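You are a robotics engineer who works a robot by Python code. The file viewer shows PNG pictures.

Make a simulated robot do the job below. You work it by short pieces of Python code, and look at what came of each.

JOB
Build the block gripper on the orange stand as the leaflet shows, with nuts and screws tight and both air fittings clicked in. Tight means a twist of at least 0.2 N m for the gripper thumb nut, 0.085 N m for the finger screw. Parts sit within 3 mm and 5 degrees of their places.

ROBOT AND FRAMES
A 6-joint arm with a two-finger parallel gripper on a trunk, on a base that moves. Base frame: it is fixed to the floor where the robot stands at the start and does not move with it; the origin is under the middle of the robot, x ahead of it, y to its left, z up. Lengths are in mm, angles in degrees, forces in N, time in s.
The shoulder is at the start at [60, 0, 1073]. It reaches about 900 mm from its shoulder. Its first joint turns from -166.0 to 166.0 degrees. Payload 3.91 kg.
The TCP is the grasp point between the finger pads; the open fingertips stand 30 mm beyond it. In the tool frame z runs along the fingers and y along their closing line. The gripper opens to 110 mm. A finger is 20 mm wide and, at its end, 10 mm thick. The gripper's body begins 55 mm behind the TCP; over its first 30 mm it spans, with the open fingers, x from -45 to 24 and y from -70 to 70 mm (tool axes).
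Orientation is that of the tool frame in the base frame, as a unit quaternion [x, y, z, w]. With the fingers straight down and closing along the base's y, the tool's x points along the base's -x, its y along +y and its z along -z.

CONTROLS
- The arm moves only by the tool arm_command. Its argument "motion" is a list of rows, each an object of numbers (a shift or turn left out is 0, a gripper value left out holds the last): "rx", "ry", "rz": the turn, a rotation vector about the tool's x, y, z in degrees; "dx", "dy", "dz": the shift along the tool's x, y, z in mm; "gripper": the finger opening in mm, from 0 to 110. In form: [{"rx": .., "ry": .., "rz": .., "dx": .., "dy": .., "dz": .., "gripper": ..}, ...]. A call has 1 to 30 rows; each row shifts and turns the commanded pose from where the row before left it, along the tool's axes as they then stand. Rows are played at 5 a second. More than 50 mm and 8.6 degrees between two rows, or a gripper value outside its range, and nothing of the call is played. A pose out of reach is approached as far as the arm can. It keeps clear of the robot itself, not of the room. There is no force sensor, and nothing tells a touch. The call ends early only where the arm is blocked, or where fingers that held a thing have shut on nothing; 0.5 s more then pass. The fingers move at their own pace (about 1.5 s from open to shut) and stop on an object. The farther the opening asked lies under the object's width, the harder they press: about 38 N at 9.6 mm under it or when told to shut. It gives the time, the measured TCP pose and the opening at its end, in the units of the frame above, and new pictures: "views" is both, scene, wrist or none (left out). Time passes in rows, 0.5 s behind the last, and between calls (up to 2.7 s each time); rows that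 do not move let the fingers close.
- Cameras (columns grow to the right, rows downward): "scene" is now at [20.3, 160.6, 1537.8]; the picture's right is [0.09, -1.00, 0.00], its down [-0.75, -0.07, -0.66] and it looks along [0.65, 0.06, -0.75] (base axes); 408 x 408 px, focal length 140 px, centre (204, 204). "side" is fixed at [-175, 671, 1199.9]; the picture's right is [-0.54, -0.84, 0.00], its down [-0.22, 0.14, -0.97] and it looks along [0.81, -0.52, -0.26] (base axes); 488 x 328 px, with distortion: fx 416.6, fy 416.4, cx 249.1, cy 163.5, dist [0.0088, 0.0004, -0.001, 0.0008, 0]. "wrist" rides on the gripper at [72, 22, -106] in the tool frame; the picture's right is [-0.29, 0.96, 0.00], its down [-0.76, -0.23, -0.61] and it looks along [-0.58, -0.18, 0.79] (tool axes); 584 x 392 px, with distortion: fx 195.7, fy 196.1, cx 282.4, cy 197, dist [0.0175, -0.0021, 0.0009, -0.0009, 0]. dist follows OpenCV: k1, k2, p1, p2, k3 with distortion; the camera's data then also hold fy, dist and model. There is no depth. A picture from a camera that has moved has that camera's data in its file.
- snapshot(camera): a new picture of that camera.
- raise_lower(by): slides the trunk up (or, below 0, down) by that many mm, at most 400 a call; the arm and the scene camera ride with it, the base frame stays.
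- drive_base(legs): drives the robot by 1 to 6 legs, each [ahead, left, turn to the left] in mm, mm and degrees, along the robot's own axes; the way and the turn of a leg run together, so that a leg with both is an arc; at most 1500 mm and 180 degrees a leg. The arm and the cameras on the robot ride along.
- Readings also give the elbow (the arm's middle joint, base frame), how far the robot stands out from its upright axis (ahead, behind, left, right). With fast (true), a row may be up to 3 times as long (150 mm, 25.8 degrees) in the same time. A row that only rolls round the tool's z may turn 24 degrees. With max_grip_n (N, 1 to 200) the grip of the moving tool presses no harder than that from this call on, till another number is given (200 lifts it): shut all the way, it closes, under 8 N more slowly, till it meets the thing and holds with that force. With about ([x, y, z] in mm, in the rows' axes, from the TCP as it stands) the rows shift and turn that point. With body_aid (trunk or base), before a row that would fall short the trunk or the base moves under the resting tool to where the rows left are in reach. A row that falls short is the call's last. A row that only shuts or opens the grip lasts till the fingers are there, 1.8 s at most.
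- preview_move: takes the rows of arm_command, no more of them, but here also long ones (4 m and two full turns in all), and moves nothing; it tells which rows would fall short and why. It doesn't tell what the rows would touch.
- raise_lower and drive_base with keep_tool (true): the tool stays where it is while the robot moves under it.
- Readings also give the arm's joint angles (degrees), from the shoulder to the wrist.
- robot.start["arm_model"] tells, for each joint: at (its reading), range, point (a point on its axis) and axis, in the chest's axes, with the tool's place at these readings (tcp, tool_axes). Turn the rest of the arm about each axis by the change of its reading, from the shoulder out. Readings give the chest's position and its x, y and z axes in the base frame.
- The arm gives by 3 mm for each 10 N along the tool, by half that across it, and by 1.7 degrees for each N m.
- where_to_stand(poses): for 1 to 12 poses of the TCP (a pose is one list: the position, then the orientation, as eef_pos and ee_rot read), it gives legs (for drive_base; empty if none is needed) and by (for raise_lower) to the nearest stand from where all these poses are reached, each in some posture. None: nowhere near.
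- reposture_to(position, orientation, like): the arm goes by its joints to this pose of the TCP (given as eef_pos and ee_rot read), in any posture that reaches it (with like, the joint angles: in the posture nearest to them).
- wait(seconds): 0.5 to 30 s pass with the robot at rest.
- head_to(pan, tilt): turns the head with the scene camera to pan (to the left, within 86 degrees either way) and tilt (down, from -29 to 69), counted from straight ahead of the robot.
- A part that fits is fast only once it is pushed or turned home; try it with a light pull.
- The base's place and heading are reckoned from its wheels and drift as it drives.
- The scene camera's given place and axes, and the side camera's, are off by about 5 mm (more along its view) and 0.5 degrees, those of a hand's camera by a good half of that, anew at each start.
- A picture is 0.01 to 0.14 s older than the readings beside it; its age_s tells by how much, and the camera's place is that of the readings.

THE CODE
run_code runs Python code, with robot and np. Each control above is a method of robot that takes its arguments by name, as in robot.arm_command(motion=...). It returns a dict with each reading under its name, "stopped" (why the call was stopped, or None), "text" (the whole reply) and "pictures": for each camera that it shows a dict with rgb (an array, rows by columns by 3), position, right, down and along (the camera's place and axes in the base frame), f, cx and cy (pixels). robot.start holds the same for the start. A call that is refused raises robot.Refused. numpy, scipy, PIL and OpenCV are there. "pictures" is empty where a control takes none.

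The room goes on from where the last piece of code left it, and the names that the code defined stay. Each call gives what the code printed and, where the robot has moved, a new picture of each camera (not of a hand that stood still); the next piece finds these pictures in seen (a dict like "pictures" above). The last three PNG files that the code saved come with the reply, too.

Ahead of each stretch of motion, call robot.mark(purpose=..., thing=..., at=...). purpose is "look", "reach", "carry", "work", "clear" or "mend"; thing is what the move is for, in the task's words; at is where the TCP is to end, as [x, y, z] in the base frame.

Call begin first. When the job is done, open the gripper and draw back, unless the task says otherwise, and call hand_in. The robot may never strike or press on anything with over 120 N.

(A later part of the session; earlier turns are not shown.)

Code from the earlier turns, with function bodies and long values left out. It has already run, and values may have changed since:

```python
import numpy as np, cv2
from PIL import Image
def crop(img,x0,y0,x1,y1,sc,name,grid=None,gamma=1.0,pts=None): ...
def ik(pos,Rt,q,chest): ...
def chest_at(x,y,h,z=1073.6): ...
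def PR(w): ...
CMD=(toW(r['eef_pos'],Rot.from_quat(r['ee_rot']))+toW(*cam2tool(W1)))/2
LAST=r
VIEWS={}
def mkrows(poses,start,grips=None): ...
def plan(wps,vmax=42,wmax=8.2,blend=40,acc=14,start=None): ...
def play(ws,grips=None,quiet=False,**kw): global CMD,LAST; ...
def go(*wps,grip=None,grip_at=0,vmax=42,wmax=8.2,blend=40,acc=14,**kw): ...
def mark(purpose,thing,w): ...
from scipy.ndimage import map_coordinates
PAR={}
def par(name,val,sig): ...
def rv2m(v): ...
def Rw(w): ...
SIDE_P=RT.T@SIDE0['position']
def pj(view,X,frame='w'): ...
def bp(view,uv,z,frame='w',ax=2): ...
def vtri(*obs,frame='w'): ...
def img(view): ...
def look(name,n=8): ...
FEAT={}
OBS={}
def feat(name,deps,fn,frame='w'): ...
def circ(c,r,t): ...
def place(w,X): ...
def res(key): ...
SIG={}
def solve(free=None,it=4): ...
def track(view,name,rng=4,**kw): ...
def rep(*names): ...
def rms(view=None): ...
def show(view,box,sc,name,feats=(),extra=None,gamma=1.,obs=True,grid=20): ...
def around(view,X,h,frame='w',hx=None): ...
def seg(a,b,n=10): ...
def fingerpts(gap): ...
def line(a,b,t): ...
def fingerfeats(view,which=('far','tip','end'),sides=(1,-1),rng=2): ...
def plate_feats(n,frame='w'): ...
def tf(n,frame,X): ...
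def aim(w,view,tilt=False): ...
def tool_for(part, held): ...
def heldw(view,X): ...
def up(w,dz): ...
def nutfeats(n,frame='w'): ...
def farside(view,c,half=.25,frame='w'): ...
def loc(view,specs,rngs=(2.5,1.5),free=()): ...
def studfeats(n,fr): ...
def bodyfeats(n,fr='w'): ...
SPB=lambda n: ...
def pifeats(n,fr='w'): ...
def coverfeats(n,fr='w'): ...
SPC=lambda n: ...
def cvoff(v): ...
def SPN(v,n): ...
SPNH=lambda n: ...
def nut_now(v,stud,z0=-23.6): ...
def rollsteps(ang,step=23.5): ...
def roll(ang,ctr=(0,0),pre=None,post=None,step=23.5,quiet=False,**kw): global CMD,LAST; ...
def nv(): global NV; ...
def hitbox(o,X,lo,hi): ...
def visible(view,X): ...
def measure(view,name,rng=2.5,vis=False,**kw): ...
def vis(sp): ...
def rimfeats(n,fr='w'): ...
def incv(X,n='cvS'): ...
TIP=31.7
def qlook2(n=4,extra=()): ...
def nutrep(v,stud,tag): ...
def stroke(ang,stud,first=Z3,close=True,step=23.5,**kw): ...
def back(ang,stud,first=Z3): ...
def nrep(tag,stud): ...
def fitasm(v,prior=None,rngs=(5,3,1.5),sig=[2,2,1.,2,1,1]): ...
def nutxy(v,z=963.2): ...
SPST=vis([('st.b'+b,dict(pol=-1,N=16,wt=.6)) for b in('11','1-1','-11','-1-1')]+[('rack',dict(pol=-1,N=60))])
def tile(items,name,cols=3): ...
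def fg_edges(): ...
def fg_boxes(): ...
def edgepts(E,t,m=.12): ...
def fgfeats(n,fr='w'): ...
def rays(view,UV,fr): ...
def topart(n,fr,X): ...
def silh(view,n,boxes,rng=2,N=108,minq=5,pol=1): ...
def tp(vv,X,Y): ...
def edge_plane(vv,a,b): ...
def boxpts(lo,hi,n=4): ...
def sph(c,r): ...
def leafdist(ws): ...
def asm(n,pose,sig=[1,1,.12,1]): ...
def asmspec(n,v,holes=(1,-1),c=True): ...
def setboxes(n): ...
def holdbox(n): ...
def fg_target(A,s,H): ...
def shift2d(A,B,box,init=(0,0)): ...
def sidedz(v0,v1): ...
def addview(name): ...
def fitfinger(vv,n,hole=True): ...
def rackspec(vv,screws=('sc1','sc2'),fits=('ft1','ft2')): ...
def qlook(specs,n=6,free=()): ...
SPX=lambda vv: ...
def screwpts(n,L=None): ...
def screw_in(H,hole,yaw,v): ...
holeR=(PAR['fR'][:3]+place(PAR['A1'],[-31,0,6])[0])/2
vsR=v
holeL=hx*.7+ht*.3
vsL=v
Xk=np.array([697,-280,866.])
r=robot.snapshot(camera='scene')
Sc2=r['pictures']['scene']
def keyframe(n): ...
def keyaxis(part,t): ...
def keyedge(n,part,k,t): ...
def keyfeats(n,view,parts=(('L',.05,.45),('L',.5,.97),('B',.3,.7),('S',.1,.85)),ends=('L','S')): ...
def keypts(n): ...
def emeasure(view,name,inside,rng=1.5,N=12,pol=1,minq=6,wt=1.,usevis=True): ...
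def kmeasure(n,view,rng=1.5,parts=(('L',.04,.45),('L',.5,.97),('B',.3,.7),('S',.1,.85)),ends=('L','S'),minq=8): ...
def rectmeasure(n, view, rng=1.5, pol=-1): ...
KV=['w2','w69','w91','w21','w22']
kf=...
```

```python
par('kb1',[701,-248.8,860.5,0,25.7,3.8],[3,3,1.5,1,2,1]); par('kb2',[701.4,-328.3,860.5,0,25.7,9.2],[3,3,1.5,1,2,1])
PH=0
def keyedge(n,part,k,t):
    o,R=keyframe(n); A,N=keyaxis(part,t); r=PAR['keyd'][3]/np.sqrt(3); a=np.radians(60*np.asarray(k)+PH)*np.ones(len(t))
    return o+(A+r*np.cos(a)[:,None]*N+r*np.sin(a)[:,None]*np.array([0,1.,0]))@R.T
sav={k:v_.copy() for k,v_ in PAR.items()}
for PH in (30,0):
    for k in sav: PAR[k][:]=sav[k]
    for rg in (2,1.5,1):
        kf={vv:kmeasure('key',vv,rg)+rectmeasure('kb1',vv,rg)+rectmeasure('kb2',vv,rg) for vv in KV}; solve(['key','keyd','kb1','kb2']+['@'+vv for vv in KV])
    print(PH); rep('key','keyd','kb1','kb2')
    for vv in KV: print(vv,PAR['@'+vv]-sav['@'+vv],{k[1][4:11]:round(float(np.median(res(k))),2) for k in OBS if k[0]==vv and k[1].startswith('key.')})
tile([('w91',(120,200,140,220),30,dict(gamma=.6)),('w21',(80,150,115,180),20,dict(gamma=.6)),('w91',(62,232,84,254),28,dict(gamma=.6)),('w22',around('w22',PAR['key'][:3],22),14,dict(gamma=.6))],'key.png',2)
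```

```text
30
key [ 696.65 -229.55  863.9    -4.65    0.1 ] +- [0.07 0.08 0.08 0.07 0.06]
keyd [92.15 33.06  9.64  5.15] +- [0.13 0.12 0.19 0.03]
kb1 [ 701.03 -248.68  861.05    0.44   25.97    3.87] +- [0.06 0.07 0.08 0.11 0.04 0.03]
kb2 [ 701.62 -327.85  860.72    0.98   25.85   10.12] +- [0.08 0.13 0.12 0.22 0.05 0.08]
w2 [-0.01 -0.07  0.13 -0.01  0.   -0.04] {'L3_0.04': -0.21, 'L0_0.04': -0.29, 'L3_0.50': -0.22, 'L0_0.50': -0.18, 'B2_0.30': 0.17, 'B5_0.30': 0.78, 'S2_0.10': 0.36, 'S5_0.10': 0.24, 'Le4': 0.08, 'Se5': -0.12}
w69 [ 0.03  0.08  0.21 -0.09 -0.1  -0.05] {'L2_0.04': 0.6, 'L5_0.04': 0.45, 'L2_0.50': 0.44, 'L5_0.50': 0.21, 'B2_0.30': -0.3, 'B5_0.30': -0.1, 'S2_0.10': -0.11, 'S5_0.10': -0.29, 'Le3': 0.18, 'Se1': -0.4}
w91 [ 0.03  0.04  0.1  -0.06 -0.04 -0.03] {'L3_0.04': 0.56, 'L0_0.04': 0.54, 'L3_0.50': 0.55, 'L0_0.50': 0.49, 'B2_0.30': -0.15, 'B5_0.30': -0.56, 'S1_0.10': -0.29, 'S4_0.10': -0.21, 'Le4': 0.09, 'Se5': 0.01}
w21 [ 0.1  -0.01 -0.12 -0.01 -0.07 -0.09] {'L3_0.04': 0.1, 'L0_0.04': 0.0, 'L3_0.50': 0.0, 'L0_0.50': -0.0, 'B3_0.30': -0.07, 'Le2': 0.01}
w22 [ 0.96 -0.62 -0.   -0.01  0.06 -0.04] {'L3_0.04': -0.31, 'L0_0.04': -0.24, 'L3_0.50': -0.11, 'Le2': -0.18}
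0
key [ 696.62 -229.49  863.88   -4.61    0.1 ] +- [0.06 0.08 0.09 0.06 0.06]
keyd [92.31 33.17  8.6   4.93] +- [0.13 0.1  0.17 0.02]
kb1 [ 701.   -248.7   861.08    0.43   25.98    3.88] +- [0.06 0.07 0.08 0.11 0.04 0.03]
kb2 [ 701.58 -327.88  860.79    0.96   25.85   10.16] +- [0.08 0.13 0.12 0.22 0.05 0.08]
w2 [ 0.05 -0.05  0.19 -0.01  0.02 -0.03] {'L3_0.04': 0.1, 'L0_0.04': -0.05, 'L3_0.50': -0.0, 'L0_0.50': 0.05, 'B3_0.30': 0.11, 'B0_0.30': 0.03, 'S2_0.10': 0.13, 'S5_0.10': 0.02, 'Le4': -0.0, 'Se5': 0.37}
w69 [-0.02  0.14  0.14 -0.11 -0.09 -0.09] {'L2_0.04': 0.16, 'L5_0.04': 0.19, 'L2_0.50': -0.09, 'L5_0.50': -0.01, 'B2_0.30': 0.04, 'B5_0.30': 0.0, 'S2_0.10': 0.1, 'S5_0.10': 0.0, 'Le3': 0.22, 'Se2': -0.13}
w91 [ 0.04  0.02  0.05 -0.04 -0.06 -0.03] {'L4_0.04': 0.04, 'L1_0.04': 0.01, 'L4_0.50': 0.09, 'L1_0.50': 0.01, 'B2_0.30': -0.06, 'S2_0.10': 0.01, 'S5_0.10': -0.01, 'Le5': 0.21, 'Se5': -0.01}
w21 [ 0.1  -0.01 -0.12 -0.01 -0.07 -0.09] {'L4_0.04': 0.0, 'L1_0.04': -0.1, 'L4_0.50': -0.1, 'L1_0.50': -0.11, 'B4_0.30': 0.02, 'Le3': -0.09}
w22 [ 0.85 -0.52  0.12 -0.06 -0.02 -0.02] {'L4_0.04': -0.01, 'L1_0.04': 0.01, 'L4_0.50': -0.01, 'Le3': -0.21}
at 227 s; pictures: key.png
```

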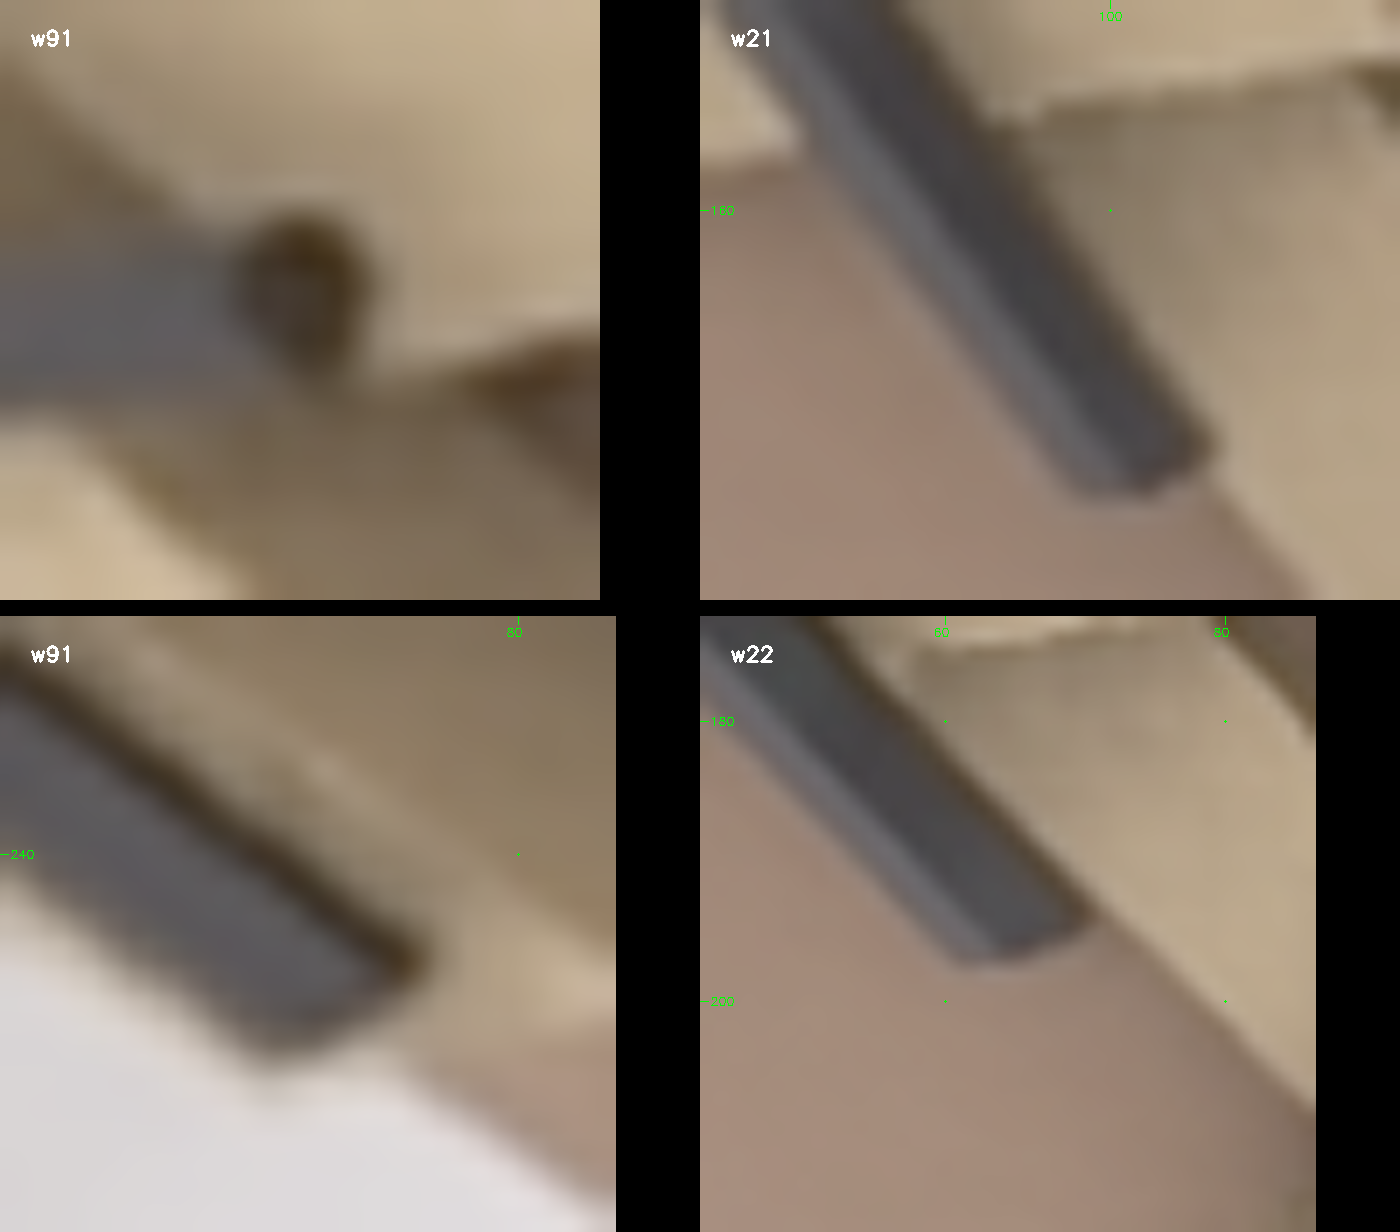

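```python
KS=1
CH=chest_at(181.4,25.9,17.7)
def keygrasp(beta,sup=47.8,hc=3.5,sc=86.5):
    b=np.radians(beta); s0=sup+20*np.sin(b); h0=hc-(sc-s0)*np.tan(b)
    zt=np.array([-np.cos(b),-np.sin(b)]); xt=np.array([-np.sin(b),np.cos(b)])
    s,h=np.array([s0,h0])+10*xt-TIP*zt
    o,R=keyframe('key'); return np.r_[o+R@[0,h,s],-90+PAR['key'][3],90-beta,0],h0
def ikpath(ws,q=None):
    q=np.array(LAST['joint angles']) if q is None else q; out=[];oks=[]
    for w in ws:
        q,ok=ik(*PR(w),q,CH); out.append(q.copy()); oks.append(ok)
    return np.array(out),np.array(oks)
for be in (12,15,20):
    G,h0=keygrasp(be); Q,ok=ikpath(plan([up(CMD,50),up(G,60),G])); print(be,G,h0,Q[-1],ok.all())
print(vtri(('w2',(205,81)),('w69',(430,172))) if 0 else '')
prev=None
for i in range(60,100):
    n='w%d'%i
    if n in VIEWS:
        c=VIEWS[n]['cmd']; print(n,np.round(c[:4],1),'move',None if prev is None else np.round((c-prev)[:4],1),'err',np.round(PAR['@'+n]-c,2)); prev=c
```

```text
12 [ 690.12 -310.14  876.27  -94.61   78.      0.  ] -3.842079054005384 [ 47.87  89.98   0.    28.14  54.95 119.53  47.59] False
15 [ 690.11 -310.26  876.12  -94.61   75.      0.  ] -5.482626664664155 [ 47.71  88.23   0.    30.06  52.5  117.27  46.34] False
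20 [ 690.11 -310.26  875.89  -94.61   70.      0.  ] -8.095945032301957 [ 47.36  85.31   0.    33.32  48.7  113.31  44.58] True

w60 [593.1 115.3 990.2  15. ] move None err [ 0.83 -1.03  0.67  0.26 -0.   -0.09]
w61 [592.9 116.  990.2 -75. ] move [ -0.3   0.7   0.  -90. ] err [ 2.01  1.05  1.31 -0.01  0.   -0.11]
w62 [ 594.4  116.9  985.6 -108. ] move [  1.6   0.9  -4.6 -33. ] err [ 1.45 -0.71  0.66  0.66 -0.2   0.01]
w63 [593.  118.5 985.6 -80. ] move [-1.4  1.6  0.  28. ] err [ 1.32 -1.1   2.31  0.21 -0.21  0.14]
w64 [ 594.4  120.   984.2 -104. ] move [  1.4   1.5  -1.4 -24. ] err [ 1.35 -1.4   1.51  0.17 -0.39  0.06]
w65 [ 594.6  120.   984.2 -106.5] move [ 0.2 -0.   0.  -2.5] err [ 2.   -1.2   1.01  0.48 -0.19 -0.14]
w66 [ 594.7  119.9  984.2 -109. ] move [ 0.2 -0.1  0.  -2.5] err [ 2.02 -0.95  1.26  0.92 -0.19 -0.17]
w67 [ 594.9  119.9  984.2 -111.5] move [ 0.2 -0.1  0.  -2.5] err [ 2.2  -0.64  0.96  0.95  0.06 -0.18]
w68 [ 594.9  119.9 1006.2 -111.5] move [ 0.  0. 22.  0.] err [ 0.66 -1.04  1.27  0.09  0.05 -0.11]
w69 [ 755.6  -48.   944.  -165.3] move [ 160.7 -167.9  -62.2  -53.8] err [ 2.58 -0.96  2.54 -0.09 -0.26 -0.27]
w70 [ 753.   -45.9  908.6 -165.3] move [ -2.6   2.1 -35.4  -0. ] err [ 1.45 -0.85  0.9   0.04  0.11 -0.21]
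w71 [ 594.8   71.9 1033.1  -90.5] move [-158.2  117.8  124.5   74.8] err [ 0.29 -1.25  1.32  0.   -0.24  0.07]
w72 [ 594.9   73.4 1020.7  -90.4] move [  0.1   1.5 -12.3   0.1] err [ 0.55 -0.62  0.53 -0.07 -0.25  0.07]
w73 [ 594.6   72.8 1013.5  -90.3] move [-0.3 -0.6 -7.2  0.1] err [ 0.91 -0.37  1.89 -0.2  -0.24  0.11]
w74 [496.2 -70.  943.  -26.7] move [ -98.4 -142.8  -70.5   63.6] err [-0.43 -1.33  1.99 -0.18  0.18 -0.06]
w75 [497.7 -69.3 908.5 -26.5] move [  1.4   0.6 -34.5   0.2] err [ 0.16 -0.87  3.88  0.19  0.19  0.32]
w76 [ 593.8   43.5 1033.2   89.6] move [ 96.2 112.8 124.7 116.1] err [ 1.36 -0.98  1.68 -0.06 -0.06 -0.15]
w77 [ 593.    43.7 1022.5   89.7] move [ -0.8   0.2 -10.7   0.1] err [ 0.26 -1.32  1.92 -0.19 -0.06 -0.16]
w78 [ 594.3   44.6 1019.3   89.7] move [ 1.3  0.9 -3.2  0. ] err [ 1.21 -1.29  1.48 -0.25 -0.08 -0.21]
w79 [ 593.4   44.6 1013.    89.8] move [-0.9 -0.  -6.3  0.1] err [ 1.29 -1.35  3.75 -0.29 -0.09 -0.11]
w80 [ 593.4   44.6 1051.    89.8] move [ 0.  0. 38.  0.] err [ 1.9  -1.97  1.02 -0.02  0.07 -0.07]
w81 [ 695.  -113.1  912.    90. ] move [ 101.6 -157.6 -139.     0.2] err [-1.01 -2.88 -0.78 -0.07  0.08 -0.09]
w82 [ 697.1 -111.2  900.5   90.1] move [  2.1   1.9 -11.5   0.1] err [ 0.05 -1.53  0.03 -0.28  0.35 -0.13]
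w83 [ 696.2 -112.3  899.8   90.1] move [-0.9 -1.1 -0.6  0. ] err [ 0.72 -2.25 -0.27  0.28  0.2  -0.3 ]
w84 [ 597.    12.  1030.    89.5] move [-99.2 124.3 130.2  -0.6] err [ 1.78 -1.82 -0.07 -0.25 -0.08 -0.19]
w85 [ 592.9   23.4 1009.9   89.8] move [ -4.1  11.4 -20.1   0.3] err [ 0.63 -1.74  1.17 -0.06 -0.15 -0.27]
w86 [ 594.1   23.3 1006.6   89.6] move [ 1.2 -0.1 -3.2 -0.2] err [ 0.98 -2.13  0.61  0.13 -0.19 -0.28]
w87 [ 593.7   23.7 1000.7   89.4] move [-0.3  0.4 -5.9 -0.2] err [ 0.69 -2.2   1.21 -0.22 -0.16 -0.22]
w88 [594.   23.8 994.6  89.7] move [ 0.3  0.1 -6.1  0.3] err [ 0.62 -2.25  4.2  -0.07 -0.09 -0.12]
w89 [ 591.9   22.2 1010.6   81.7] move [-2.1 -1.6 16.  -8. ] err [ 0.35 -2.51  1.96  0.09  0.14 -0.11]
w90 [690.1 -76.1 910.    0. ] move [  98.2  -98.3 -100.6  -81.7] err [-0.73 -0.55  0.22  0.11  0.01  0.18]
w91 [691.3 -76.6 899.2  -0.1] move [  1.2  -0.4 -10.8  -0.1] err [ 0.03 -1.47  0.79  0.2  -0.04  0.21]
w92 [690.8 -75.9 898.8  -0.1] move [-0.5  0.7 -0.4  0. ] err [-0.35 -1.45  1.1   0.26  0.14  0.3 ]
w93 [ 594.5   96.  1050.   -90.5] move [-96.3 171.9 151.2 -90.4] err [ 1.25 -0.92  0.16 -0.14 -0.14 -0.11]
w94 [ 593.9   95.9 1010.2  -90.4] move [ -0.6  -0.1 -39.8   0.1] err [ 0.62 -1.42  0.76 -0.19 -0.15 -0.04]
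w95 [ 594.6   96.4 1007.6  -90.3] move [ 0.6  0.5 -2.6  0. ] err [ 1.02 -1.5   1.03 -0.21 -0.13 -0.07]
w96 [ 594.2   96.5 1000.9  -90.3] move [-0.4  0.1 -6.8  0. ] err [ 0.38 -1.15  1.13 -0.22 -0.09 -0.01]
w97 [594.8  96.1 995.3 -90.3] move [ 0.6 -0.3 -5.6  0. ] err [ 0.34 -1.71  2.   -0.26 -0.15  0.03]
w98 [ 596.7   96.1  993.5 -111.3] move [  1.9  -0.1  -1.8 -21. ] err [ 0.18 -1.82  3.62  0.19 -0.44 -0.01]
w99 [ 596.7   99.1 1013.5  -97.3] move [ 0.  3. 20. 14.] err [-0.39 -0.14  0.79 -0.09 -0.22 -0.16]
at 227 s; pictures: none, as the robot has not moved
```

```python
for dz in (0,40,70):
    CH=chest_at(181.4,25.9,17.7,1073+dz)
    for be in (15,18,20,22,25):
        G,h0=keygrasp(be); Q,ok=ikpath(plan([up(CMD,50),up(G,30),G])); print(dz,be,np.round(Q[-1],1),ok.all(),Q[:,5].max().round(1))
CH=chest_at(181.4,25.9,17.7,1073)
G,h0=keygrasp(20); ws=[up(CMD,50),up(G,30)+[0,0,0,0,-8,0],G]
print(robot.preview_move(motion=mkrows([PR(w) for w in ws],PR(CMD)))['text'])
# base strip height
par('ks',[696.3,-280,852,.5,10,28],[3,.01,3,1,2,.01])
for rg in (2,1.5):
    kf={}
    for vv in ['w2','w69','w91','w21']:
        kf[vv]=rectmeasure('ks',vv,rg)
        for i in (1,3): OBS.pop((vv,'ks.e%d'%i),None)
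    solve(['ks'])
rep('ks'); tile([(n,around(n,Xk,60),5,dict(feats=kf[n])) for n in ['w2','w69','w91','w21']],'key.png',2)
```

```text
0 15 [ 47.7  88.2   0.   30.1  52.5 117.3  46.4] False 117.5
0 18 [ 47.5  86.4   0.   32.1  50.2 114.9  45.3] False 115.3
0 20 [ 47.4  85.2   0.   33.4  48.7 113.3  44.6] True 113.7
0 22 [ 47.2  84.1   0.   34.7  47.3 111.7  44. ] True 112.1
0 25 [ 46.9  82.3   0.   36.7  45.2 109.2  43.2] True 109.6
40 15 [ 47.7  93.9   0.   25.1  52.2 116.8  45.7] False 116.9
40 18 [ 47.5  91.9   0.   27.6  49.8 114.3  44.4] True 114.4
40 20 [ 47.4  90.6   0.   29.2  48.3 112.5  43.6] True 112.7
40 22 [ 47.2  89.3   0.   30.8  46.9 110.7  42.9] True 111.0
40 25 [ 46.9  87.4   0.   33.2  44.8 108.   42. ] True 108.3
70 15 [ 47.7  98.8   0.   19.9  52.3 117.   46. ] False 117.0
70 18 [ 47.5  96.6   0.   23.   49.8 114.2  44.3] True 114.2
70 20 [ 47.4  95.1   0.   25.   48.2 112.3  43.4] True 112.4
70 22 [ 47.2  93.7   0.   26.9  46.8 110.4  42.6] True 110.5
70 25 [ 46.9  91.6   0.   29.7  44.7 107.5  41.5] True 107.7
every row is in reach
ks [ 688.   -280.    852.64   -1.03    8.36   28.  ] +- [0.91 0.01 0.08 0.6  1.92 0.01]
at 227 s; pictures: scene, wrist, side, key.png
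```

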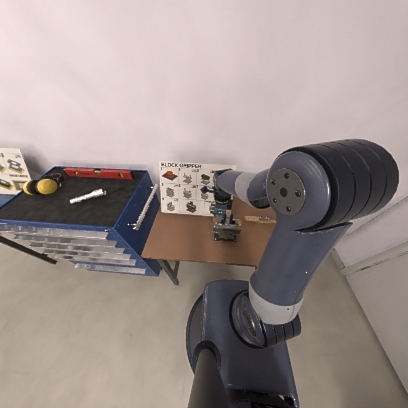

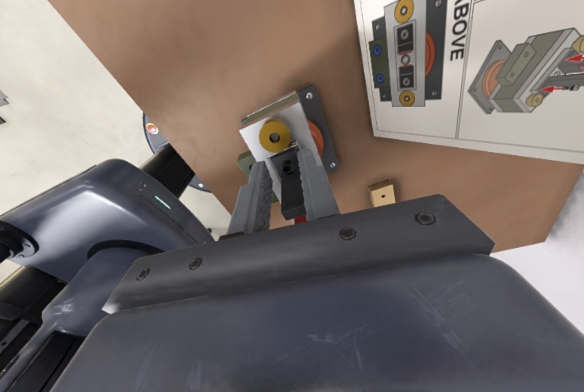

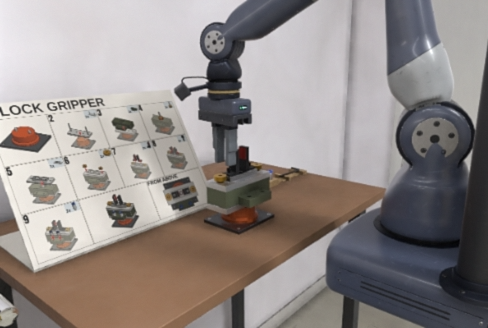

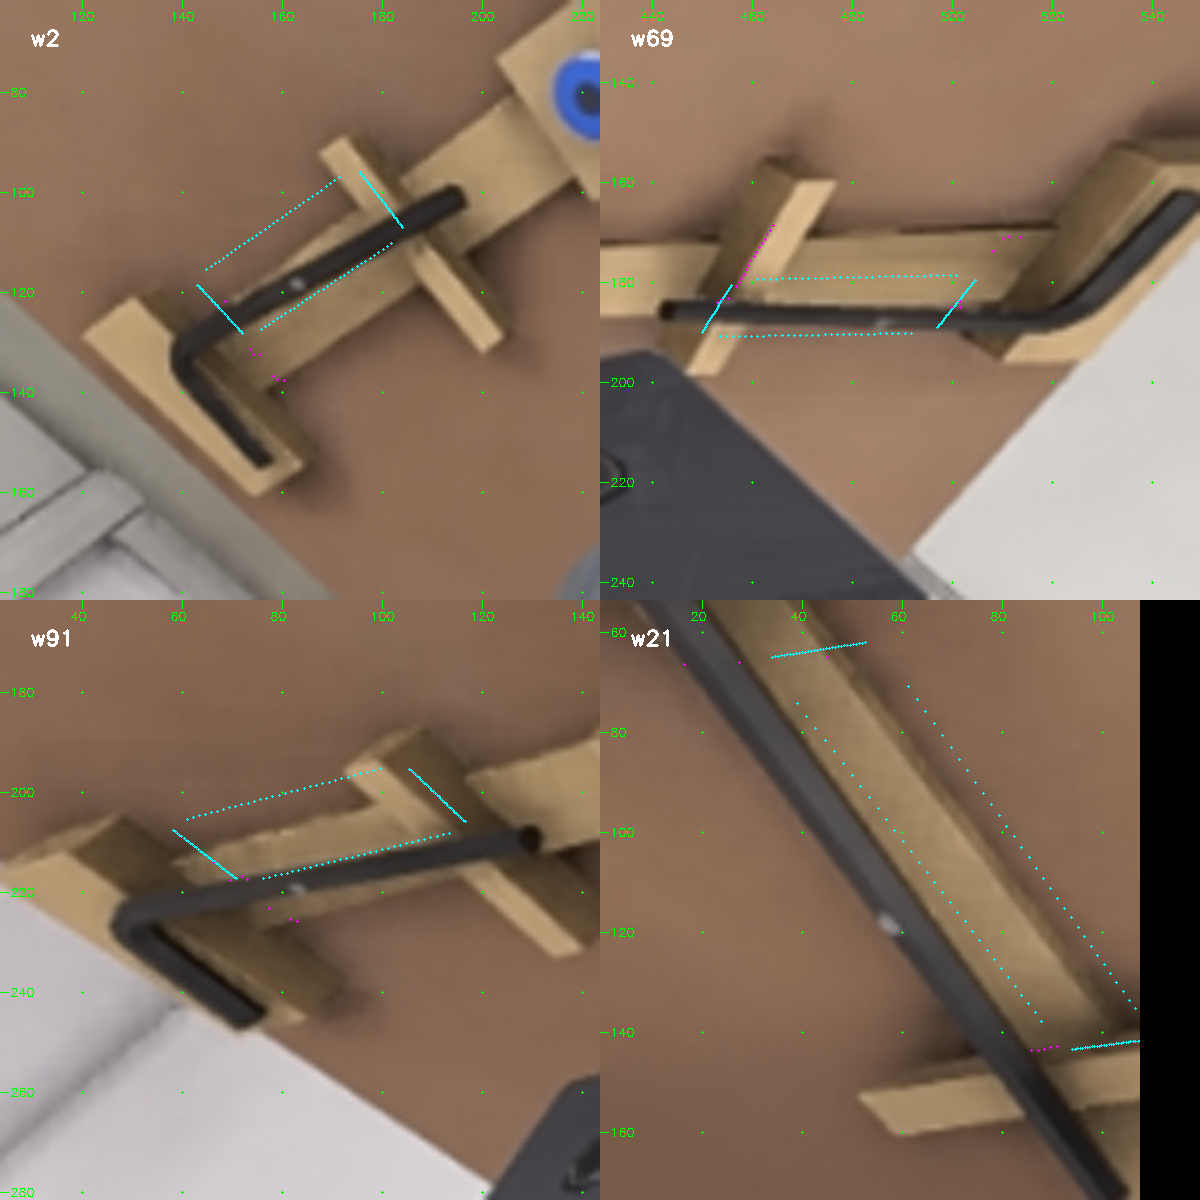

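```python
for k in [k for k in OBS if k[1].startswith('ks.')]: OBS.pop(k)
BETA=20; G,h0=keygrasp(BETA)
wps=[[597,101,1066,-97,0,0],[625,-40,1060,-96,14,0],G+[-5,15,70,0,-10,0],G+[0,0,17,0,0,0]]
ws=plan(wps,blend=22); Q,ok=ikpath(ws); print(ok.all(),leafdist(ws),len(ws))
for w in ws[:10]: print(np.round(w,1), np.round(w[:3]+Rw(w)@[-10,0,TIP],1))
assert ok.all() and leafdist(ws)>30
mark('reach','hex key',G); play(ws,[None]*4+[18]+[None]*(len(ws)-5))
v=nv(); look(v,8)
show(v,(150,20,450,240),4,'a.png',extra=pj(v,keypts('key')),feats=['rack','ft1','ft2']+['kb1.e%d'%i for i in range(4)])
```

```text
True 157.04936627819373 15
[ 596.8   99.6 1027.   -97.2    0.     0. ] [595.6  89.7 995.3]
[ 597.2   99.1 1053.8  -97.1    0.1    0. ] [ 596.    89.3 1022.1]
[ 604.3   64.4 1064.4  -96.7    3.6    0. ] [ 603.3   56.5 1032.2]
[ 612.1   24.8 1062.8  -96.5    7.6    0. ] [ 611.5   19.1 1030. ]
[ 620.   -14.8 1061.1  -96.2   11.5    0. ] [ 619.6  -18.3 1028. ]
[ 628.2  -53.5 1053.7  -95.9   16.5    0. ] [ 628.1  -54.1 1020.5]
[ 636.7  -89.7 1037.8  -95.7   23.     0. ] [ 637.   -86.5 1004.7]
[ 645.2 -125.8 1021.7  -95.5   29.5    0. ] [ 645.9 -118.9  989.1]
[ 653.7 -161.8 1005.5  -95.3   36.     0. ] [ 654.7 -151.4  974. ]
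[ 662.2 -197.9  989.4  -95.1   42.5    0. ] [ 663.4 -183.9  959.3]
t 230.7 cmd [ 690.11 -310.26  892.89  -94.61   70.      0.  ] err [-1.4  -0.86  1.01  0.07  0.05 -0.1 ] gap 18.0 q [47.5, 83.1, 0.0, 34.3, 49.0, 114.3, 45.4] trunk [-513.0, 77.0]
w100 eef-cmd [-1.4  -0.86  1.01  0.07  0.05 -0.1 ] cam-cmd [ 0.19 -2.49  2.51  0.14  0.1  -0.25]
at 231 s; pictures: scene, wrist, side, a.png
```

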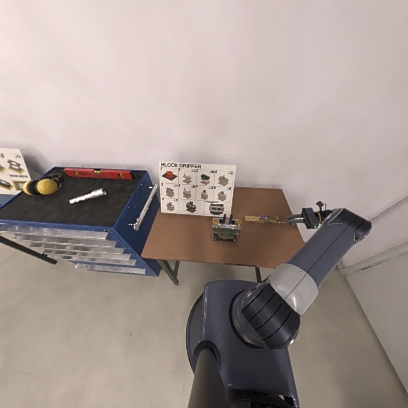

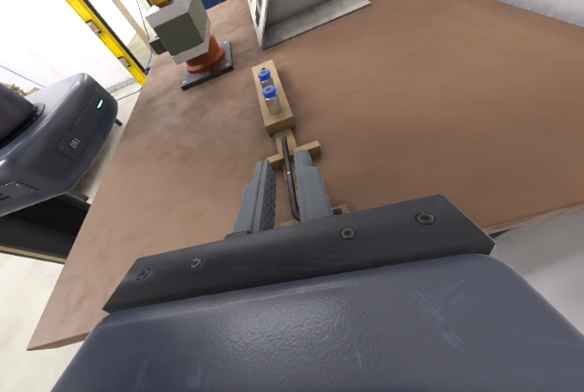

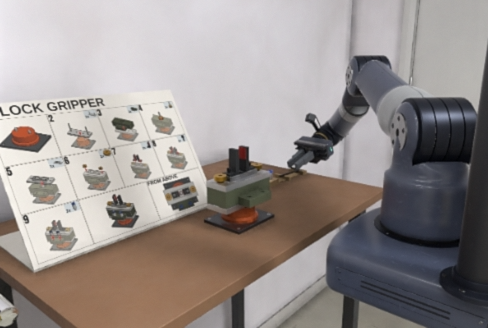

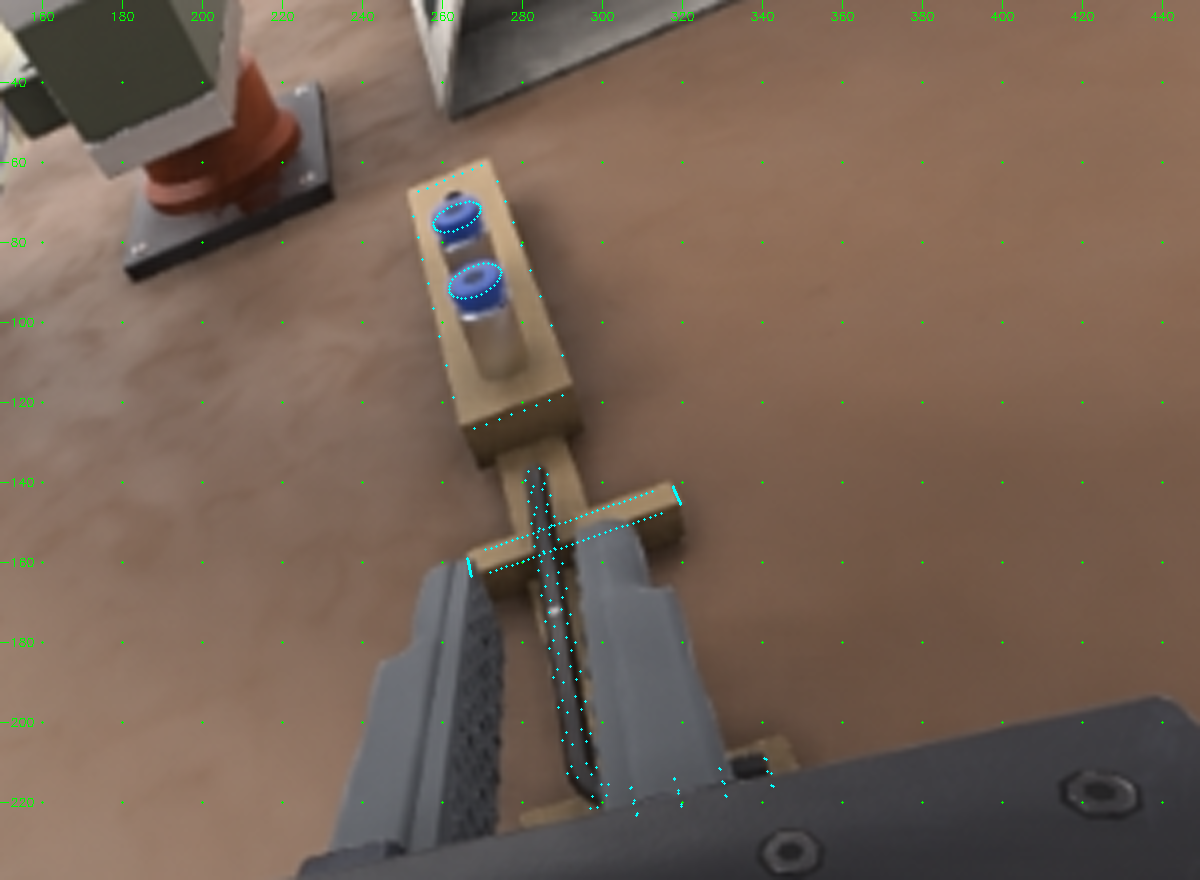

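```python
def keyloc(v,key=True,free=()):
    for rg in (2.5,1.5,1.):
        fs=rectmeasure('kb1',v,rg)+rectmeasure('kb2',v,rg)
        if key: fs+=kmeasure('key',v,rg)
        for n,kw in SPST+rackspec(v,screws=()): track(v,n,rg,**kw); fs.append(n)
        solve(['@'+v]+list(free))
    print(v,'true-cmd',PAR['@'+v]-VIEWS[v]['cmd'],SIG['@'+v]); return fs
fs=keyloc(v); rms(v)
show(v,(170,20,370,240),5,'a.png',feats=fs)
show(v+'.s',(250,110,350,200),10,'b.png',extra=np.vstack([pj(v+'.s',keypts('key')),pj(v+'.s',fingerpts(18),'t')]))
```

```text
w100 true-cmd [ 0.   -2.39  0.95  0.09  0.01 -0.14] [0.06 0.14 0.17 0.06 0.03 0.07]
{('w100', 'kb1.e0'): (0.33, 11), ('w100', 'kb1.e2'): (0.1, 8), ('w100', 'kb1.e3'): (0.11, 5), ('w100', 'st.b11'): (0.3, 16), ('w100', 'st.b1-1'): (0.31, 16), ('w100', 'st.b-1-1'): (0.14, 16), ('w100', 'rack'): (0.41, 60), ('w100', 'ft1'): (0.73, 10), ('w100', 'ft2'): (0.24, 11), ('w100', 'kb2.e0'): (0.18, 3), ('w100', 'key.L3_0.04_0.45'): (0.21, 11), ('w100', 'key.L0_0.04_0.45'): (0.12, 9), ('w100', 'key.L3_0.50_0.97'): (0.17, 14)}
at 231 s; pictures: a.png, b.png
```

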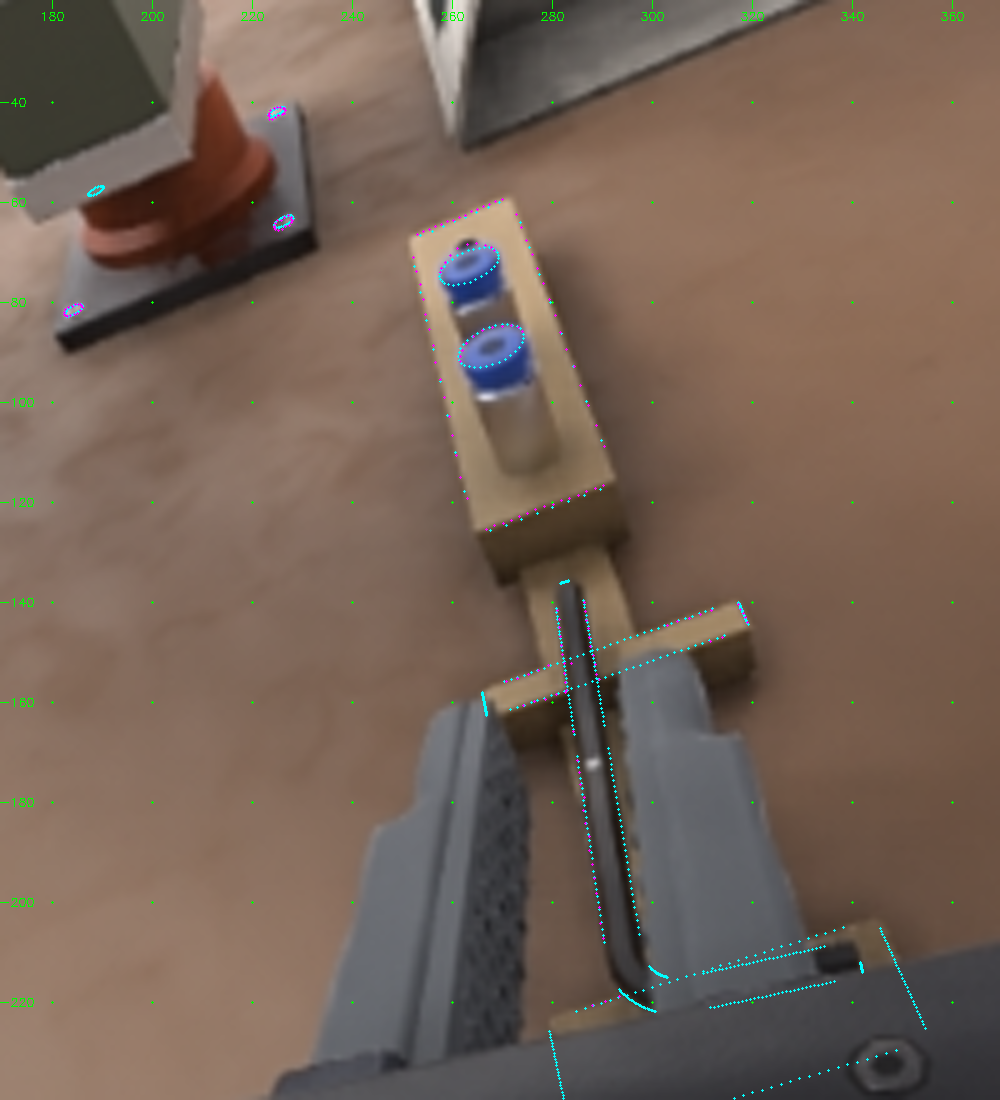

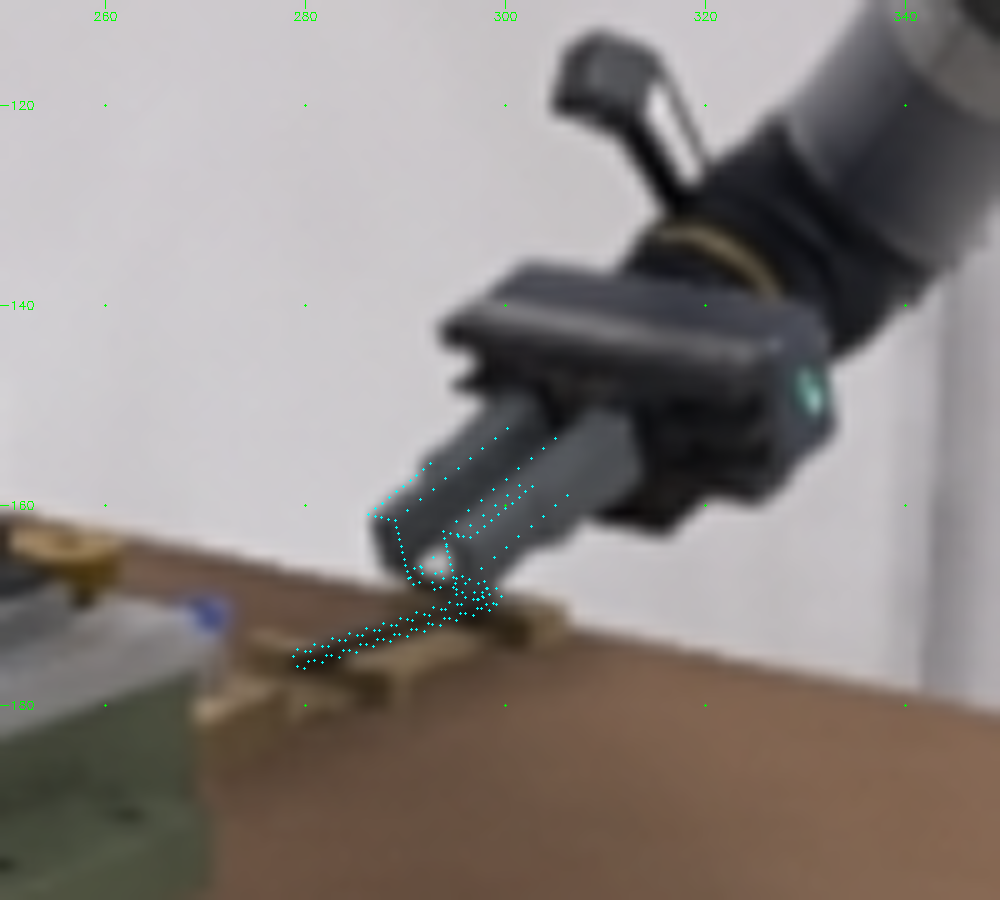

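```python
vk0=v; G,h0=keygrasp(BETA,sup=47.5,hc=4.4); print(G,h0)
go(aim(G,v),acc=6)
v=nv(); look(v,8); fs=keyloc(v); print(PAR['@'+v]-G)
show(v,(220,40,370,240),5,'a.png',feats=fs,extra=pj(v,keypts('key')))
```

```text
[ 690.14 -309.96  876.68  -94.61   70.      0.  ] -7.305136102581816
t 231.6 cmd [ 690.14 -307.57  875.72  -94.7    70.      0.  ] err [-0.37 -1.89  1.28  0.1   0.06 -0.16] gap 18.0 q [47.3, 84.8, 0.0, 33.9, 48.8, 113.3, 44.5] trunk [-513.0, 77.0]
w101 eef-cmd [-0.37 -1.89  1.28  0.1   0.06 -0.16] cam-cmd [ 1.27 -1.27  2.29  0.41  0.05 -0.34]
w101 true-cmd [ 0.56 -1.78  1.73  0.21 -0.02 -0.18] [0.04 0.14 0.14 0.06 0.03 0.07]
[ 0.55  0.62  0.77  0.12 -0.02 -0.18]
at 232 s; pictures: scene, wrist, side, a.png
```

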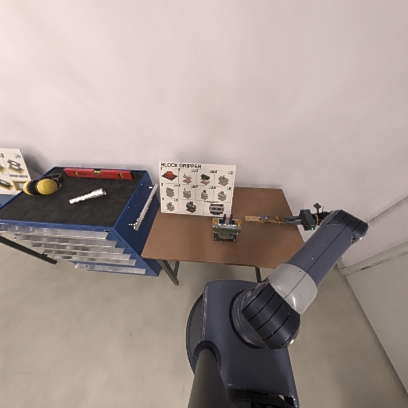

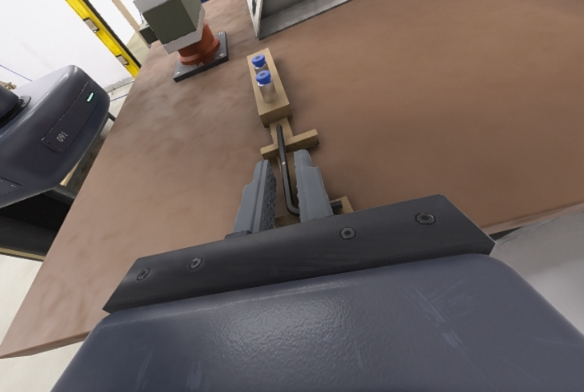

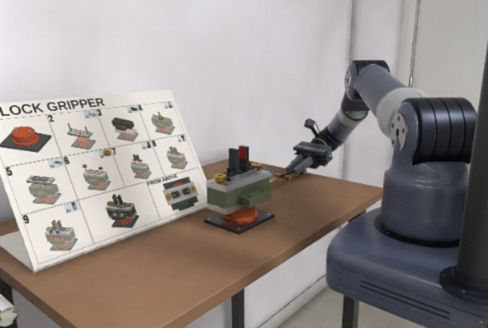

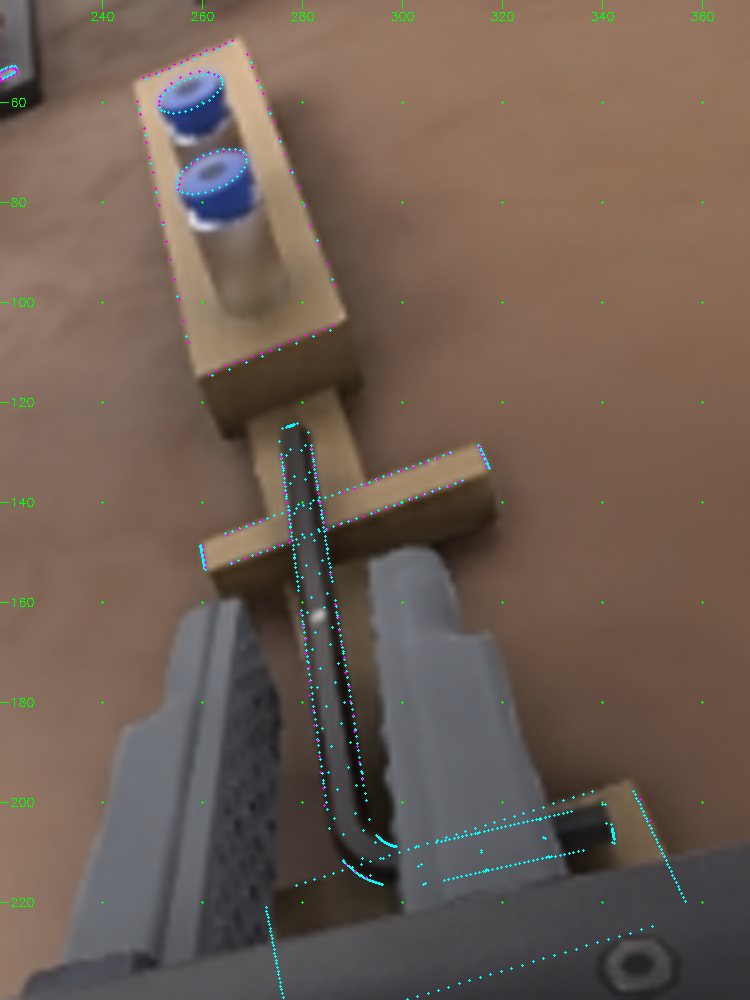

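```python
vk1=v
c=CMD+[-.5,-.8,-.5,0,0,0]; play([c,c],[None,0],max_grip_n=200)
v=nv(); look(v,8); fs=keyloc(v,key=False); print(PAR['@'+v]-G)
o,R=keyframe('key'); w=PAR['@'+v]; ot=(o-w[:3])@Rw(w); print('tip in tool',ot)
par('keyH',np.r_[ot,BETA,0,0],[1,1,.3,1,1,10])
show(v,(240,100,370,240),7,'a.png',extra=pj(v,keypts('key')))
```

```text
t 232.5 cmd [ 689.64 -308.37  875.22  -94.7    70.      0.  ] err [ 1.05 -1.18  2.28  0.2   0.18 -0.14] gap 4.3 q [47.4, 85.0, 0.0, 33.4, 48.8, 113.6, 44.6] trunk [-513.0, 77.0]
w102 eef-cmd [ 1.05 -1.18  2.28  0.2   0.18 -0.14] cam-cmd [ 2.05 -2.55  2.39  0.34  0.2  -0.22]
w102 true-cmd [ 0.36 -2.31  1.79  0.12  0.05 -0.18] [0.06 0.12 0.13 0.06 0.03 0.07]
[-0.14 -0.72  0.34  0.03  0.05 -0.18]
tip in tool [15.46 -0.12 81.05]
at 233 s; pictures: scene, wrist, side, a.png
```

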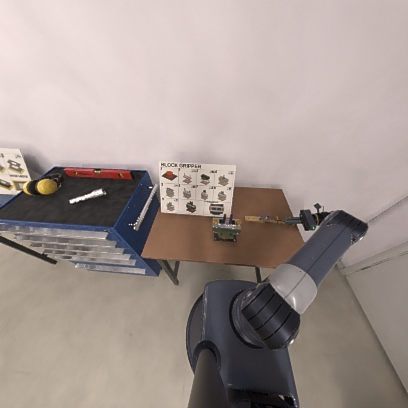

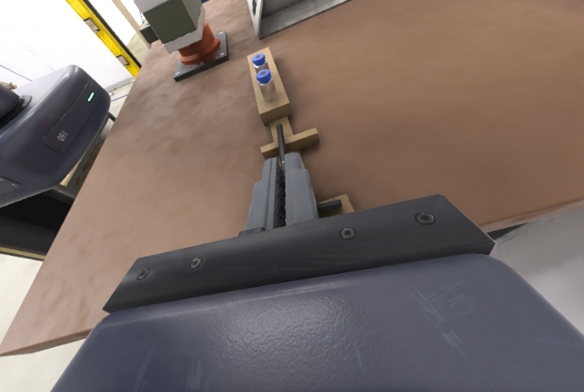

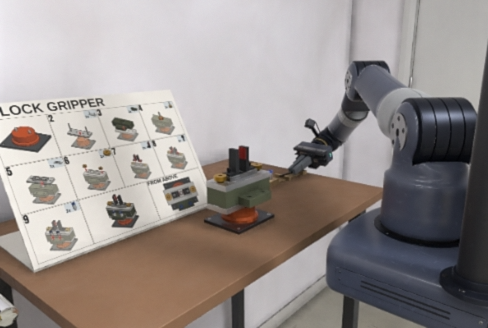

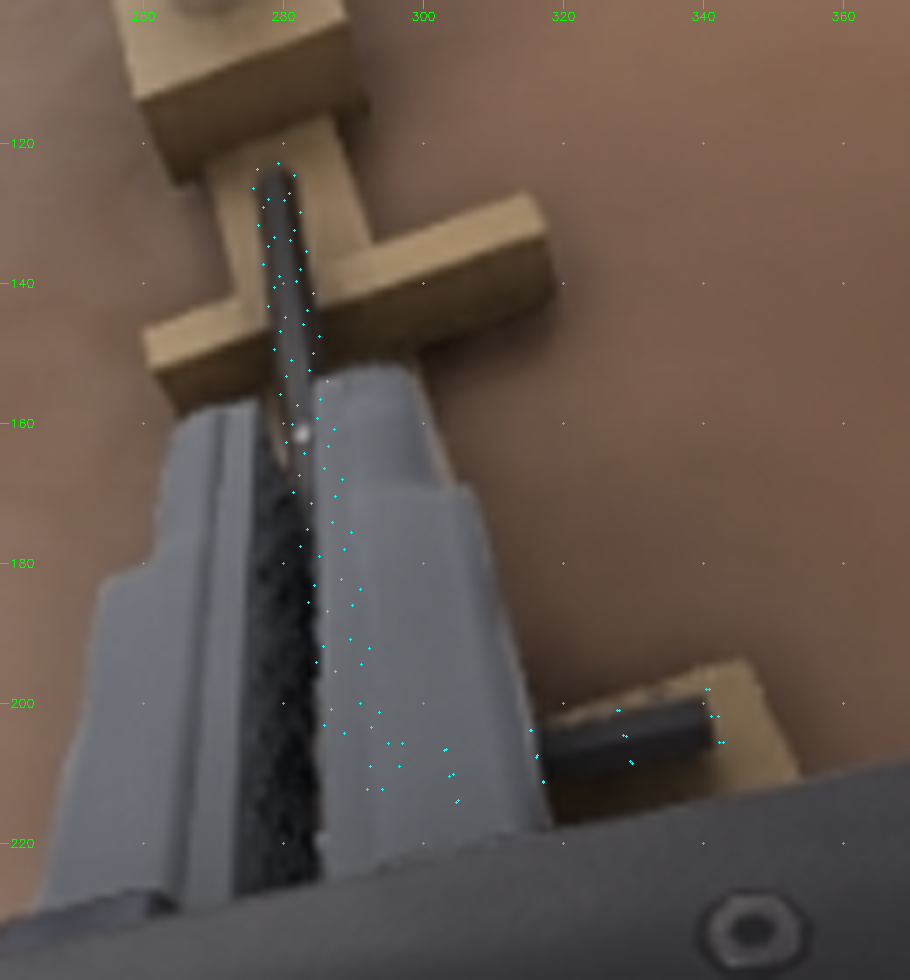

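```python
vk2=v; KEYCMD=CMD.copy(); KEYTRUE=PAR['@'+v].copy()
def rectify(view,c,h=9,sc=30,lo=None,hi=None):
    g=np.arange(-h,h,1/sc)+.5/sc; Vv,Uu=np.meshgrid(c[1]-g,c[0]-g); P=pj(view,np.c_[Uu.ravel(),Vv.ravel(),np.full(Uu.size,c[2])])
    I=img(view).astype(float).mean(2); a=map_coordinates(I,[P[:,1],P[:,0]],order=3,mode='nearest').reshape(Uu.shape)
    m=np.hypot(Uu-c[0],Vv-c[1])<5; lo=a[m].min() if lo is None else lo; hi=a[m].max() if hi is None else hi
    b=np.repeat(np.clip((a-lo)/(hi-lo)*235+10,0,255).astype(np.uint8)[...,None],3,2).copy()
    for an in range(0,360,15): cv2.circle(b,(int(h*sc-5*sc*np.sin(np.radians(an))),int(h*sc-5*sc*np.cos(np.radians(an)))),2,(0,255,0) if an%90==0 else (255,255,0),-1)
    cv2.circle(b,(int(h*sc),int(h*sc)),2,(255,0,0),-1); cv2.putText(b,'%s %d-%d'%(view,lo,hi),(5,20),0,.6,(0,255,255),2); return b
ims=[rectify(vsR,[594.7,27.15,972.5]),rectify(vsL,[595,89.2,971.3]),rectify('w81',PAR['sc2'][:3]),rectify('w90',PAR['sc1'][:3])]
print(PAR['sc1'],PAR['sc2'],PAR['sR'],PAR['sL'],holeR,holeL,img(vsL).dtype)
Image.fromarray(np.vstack([np.hstack(ims[:2]),np.hstack(ims[2:])])).save('a.png')
tile([(vsR,around(vsR,[594.7,27.15,972.5],20),16,dict(gamma=.5)),(vsL,around(vsL,[595,89.2,971.3],20),16,dict(gamma=.5))],'b.png',2)
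show(v+'.s',(205,135,275,195),16,'c.png',gamma=.6,extra=pj(v+'.s',np.vstack([circ([595,89.2,971.3],5,np.arange(12)/12),circ([594.7,27.15,972],5,np.arange(12)/12)])))
```

```text
[695.87 -77.14 873.58   4.84] [ 696.05 -109.08  874.04    4.77] [594.74  27.16 973.2    4.8 ] [595.14  89.59 971.1    4.8 ] [594.74  27.16 954.42] [595.14  89.59 959.55] uint8
at 233 s; pictures: a.png, b.png, c.png
```

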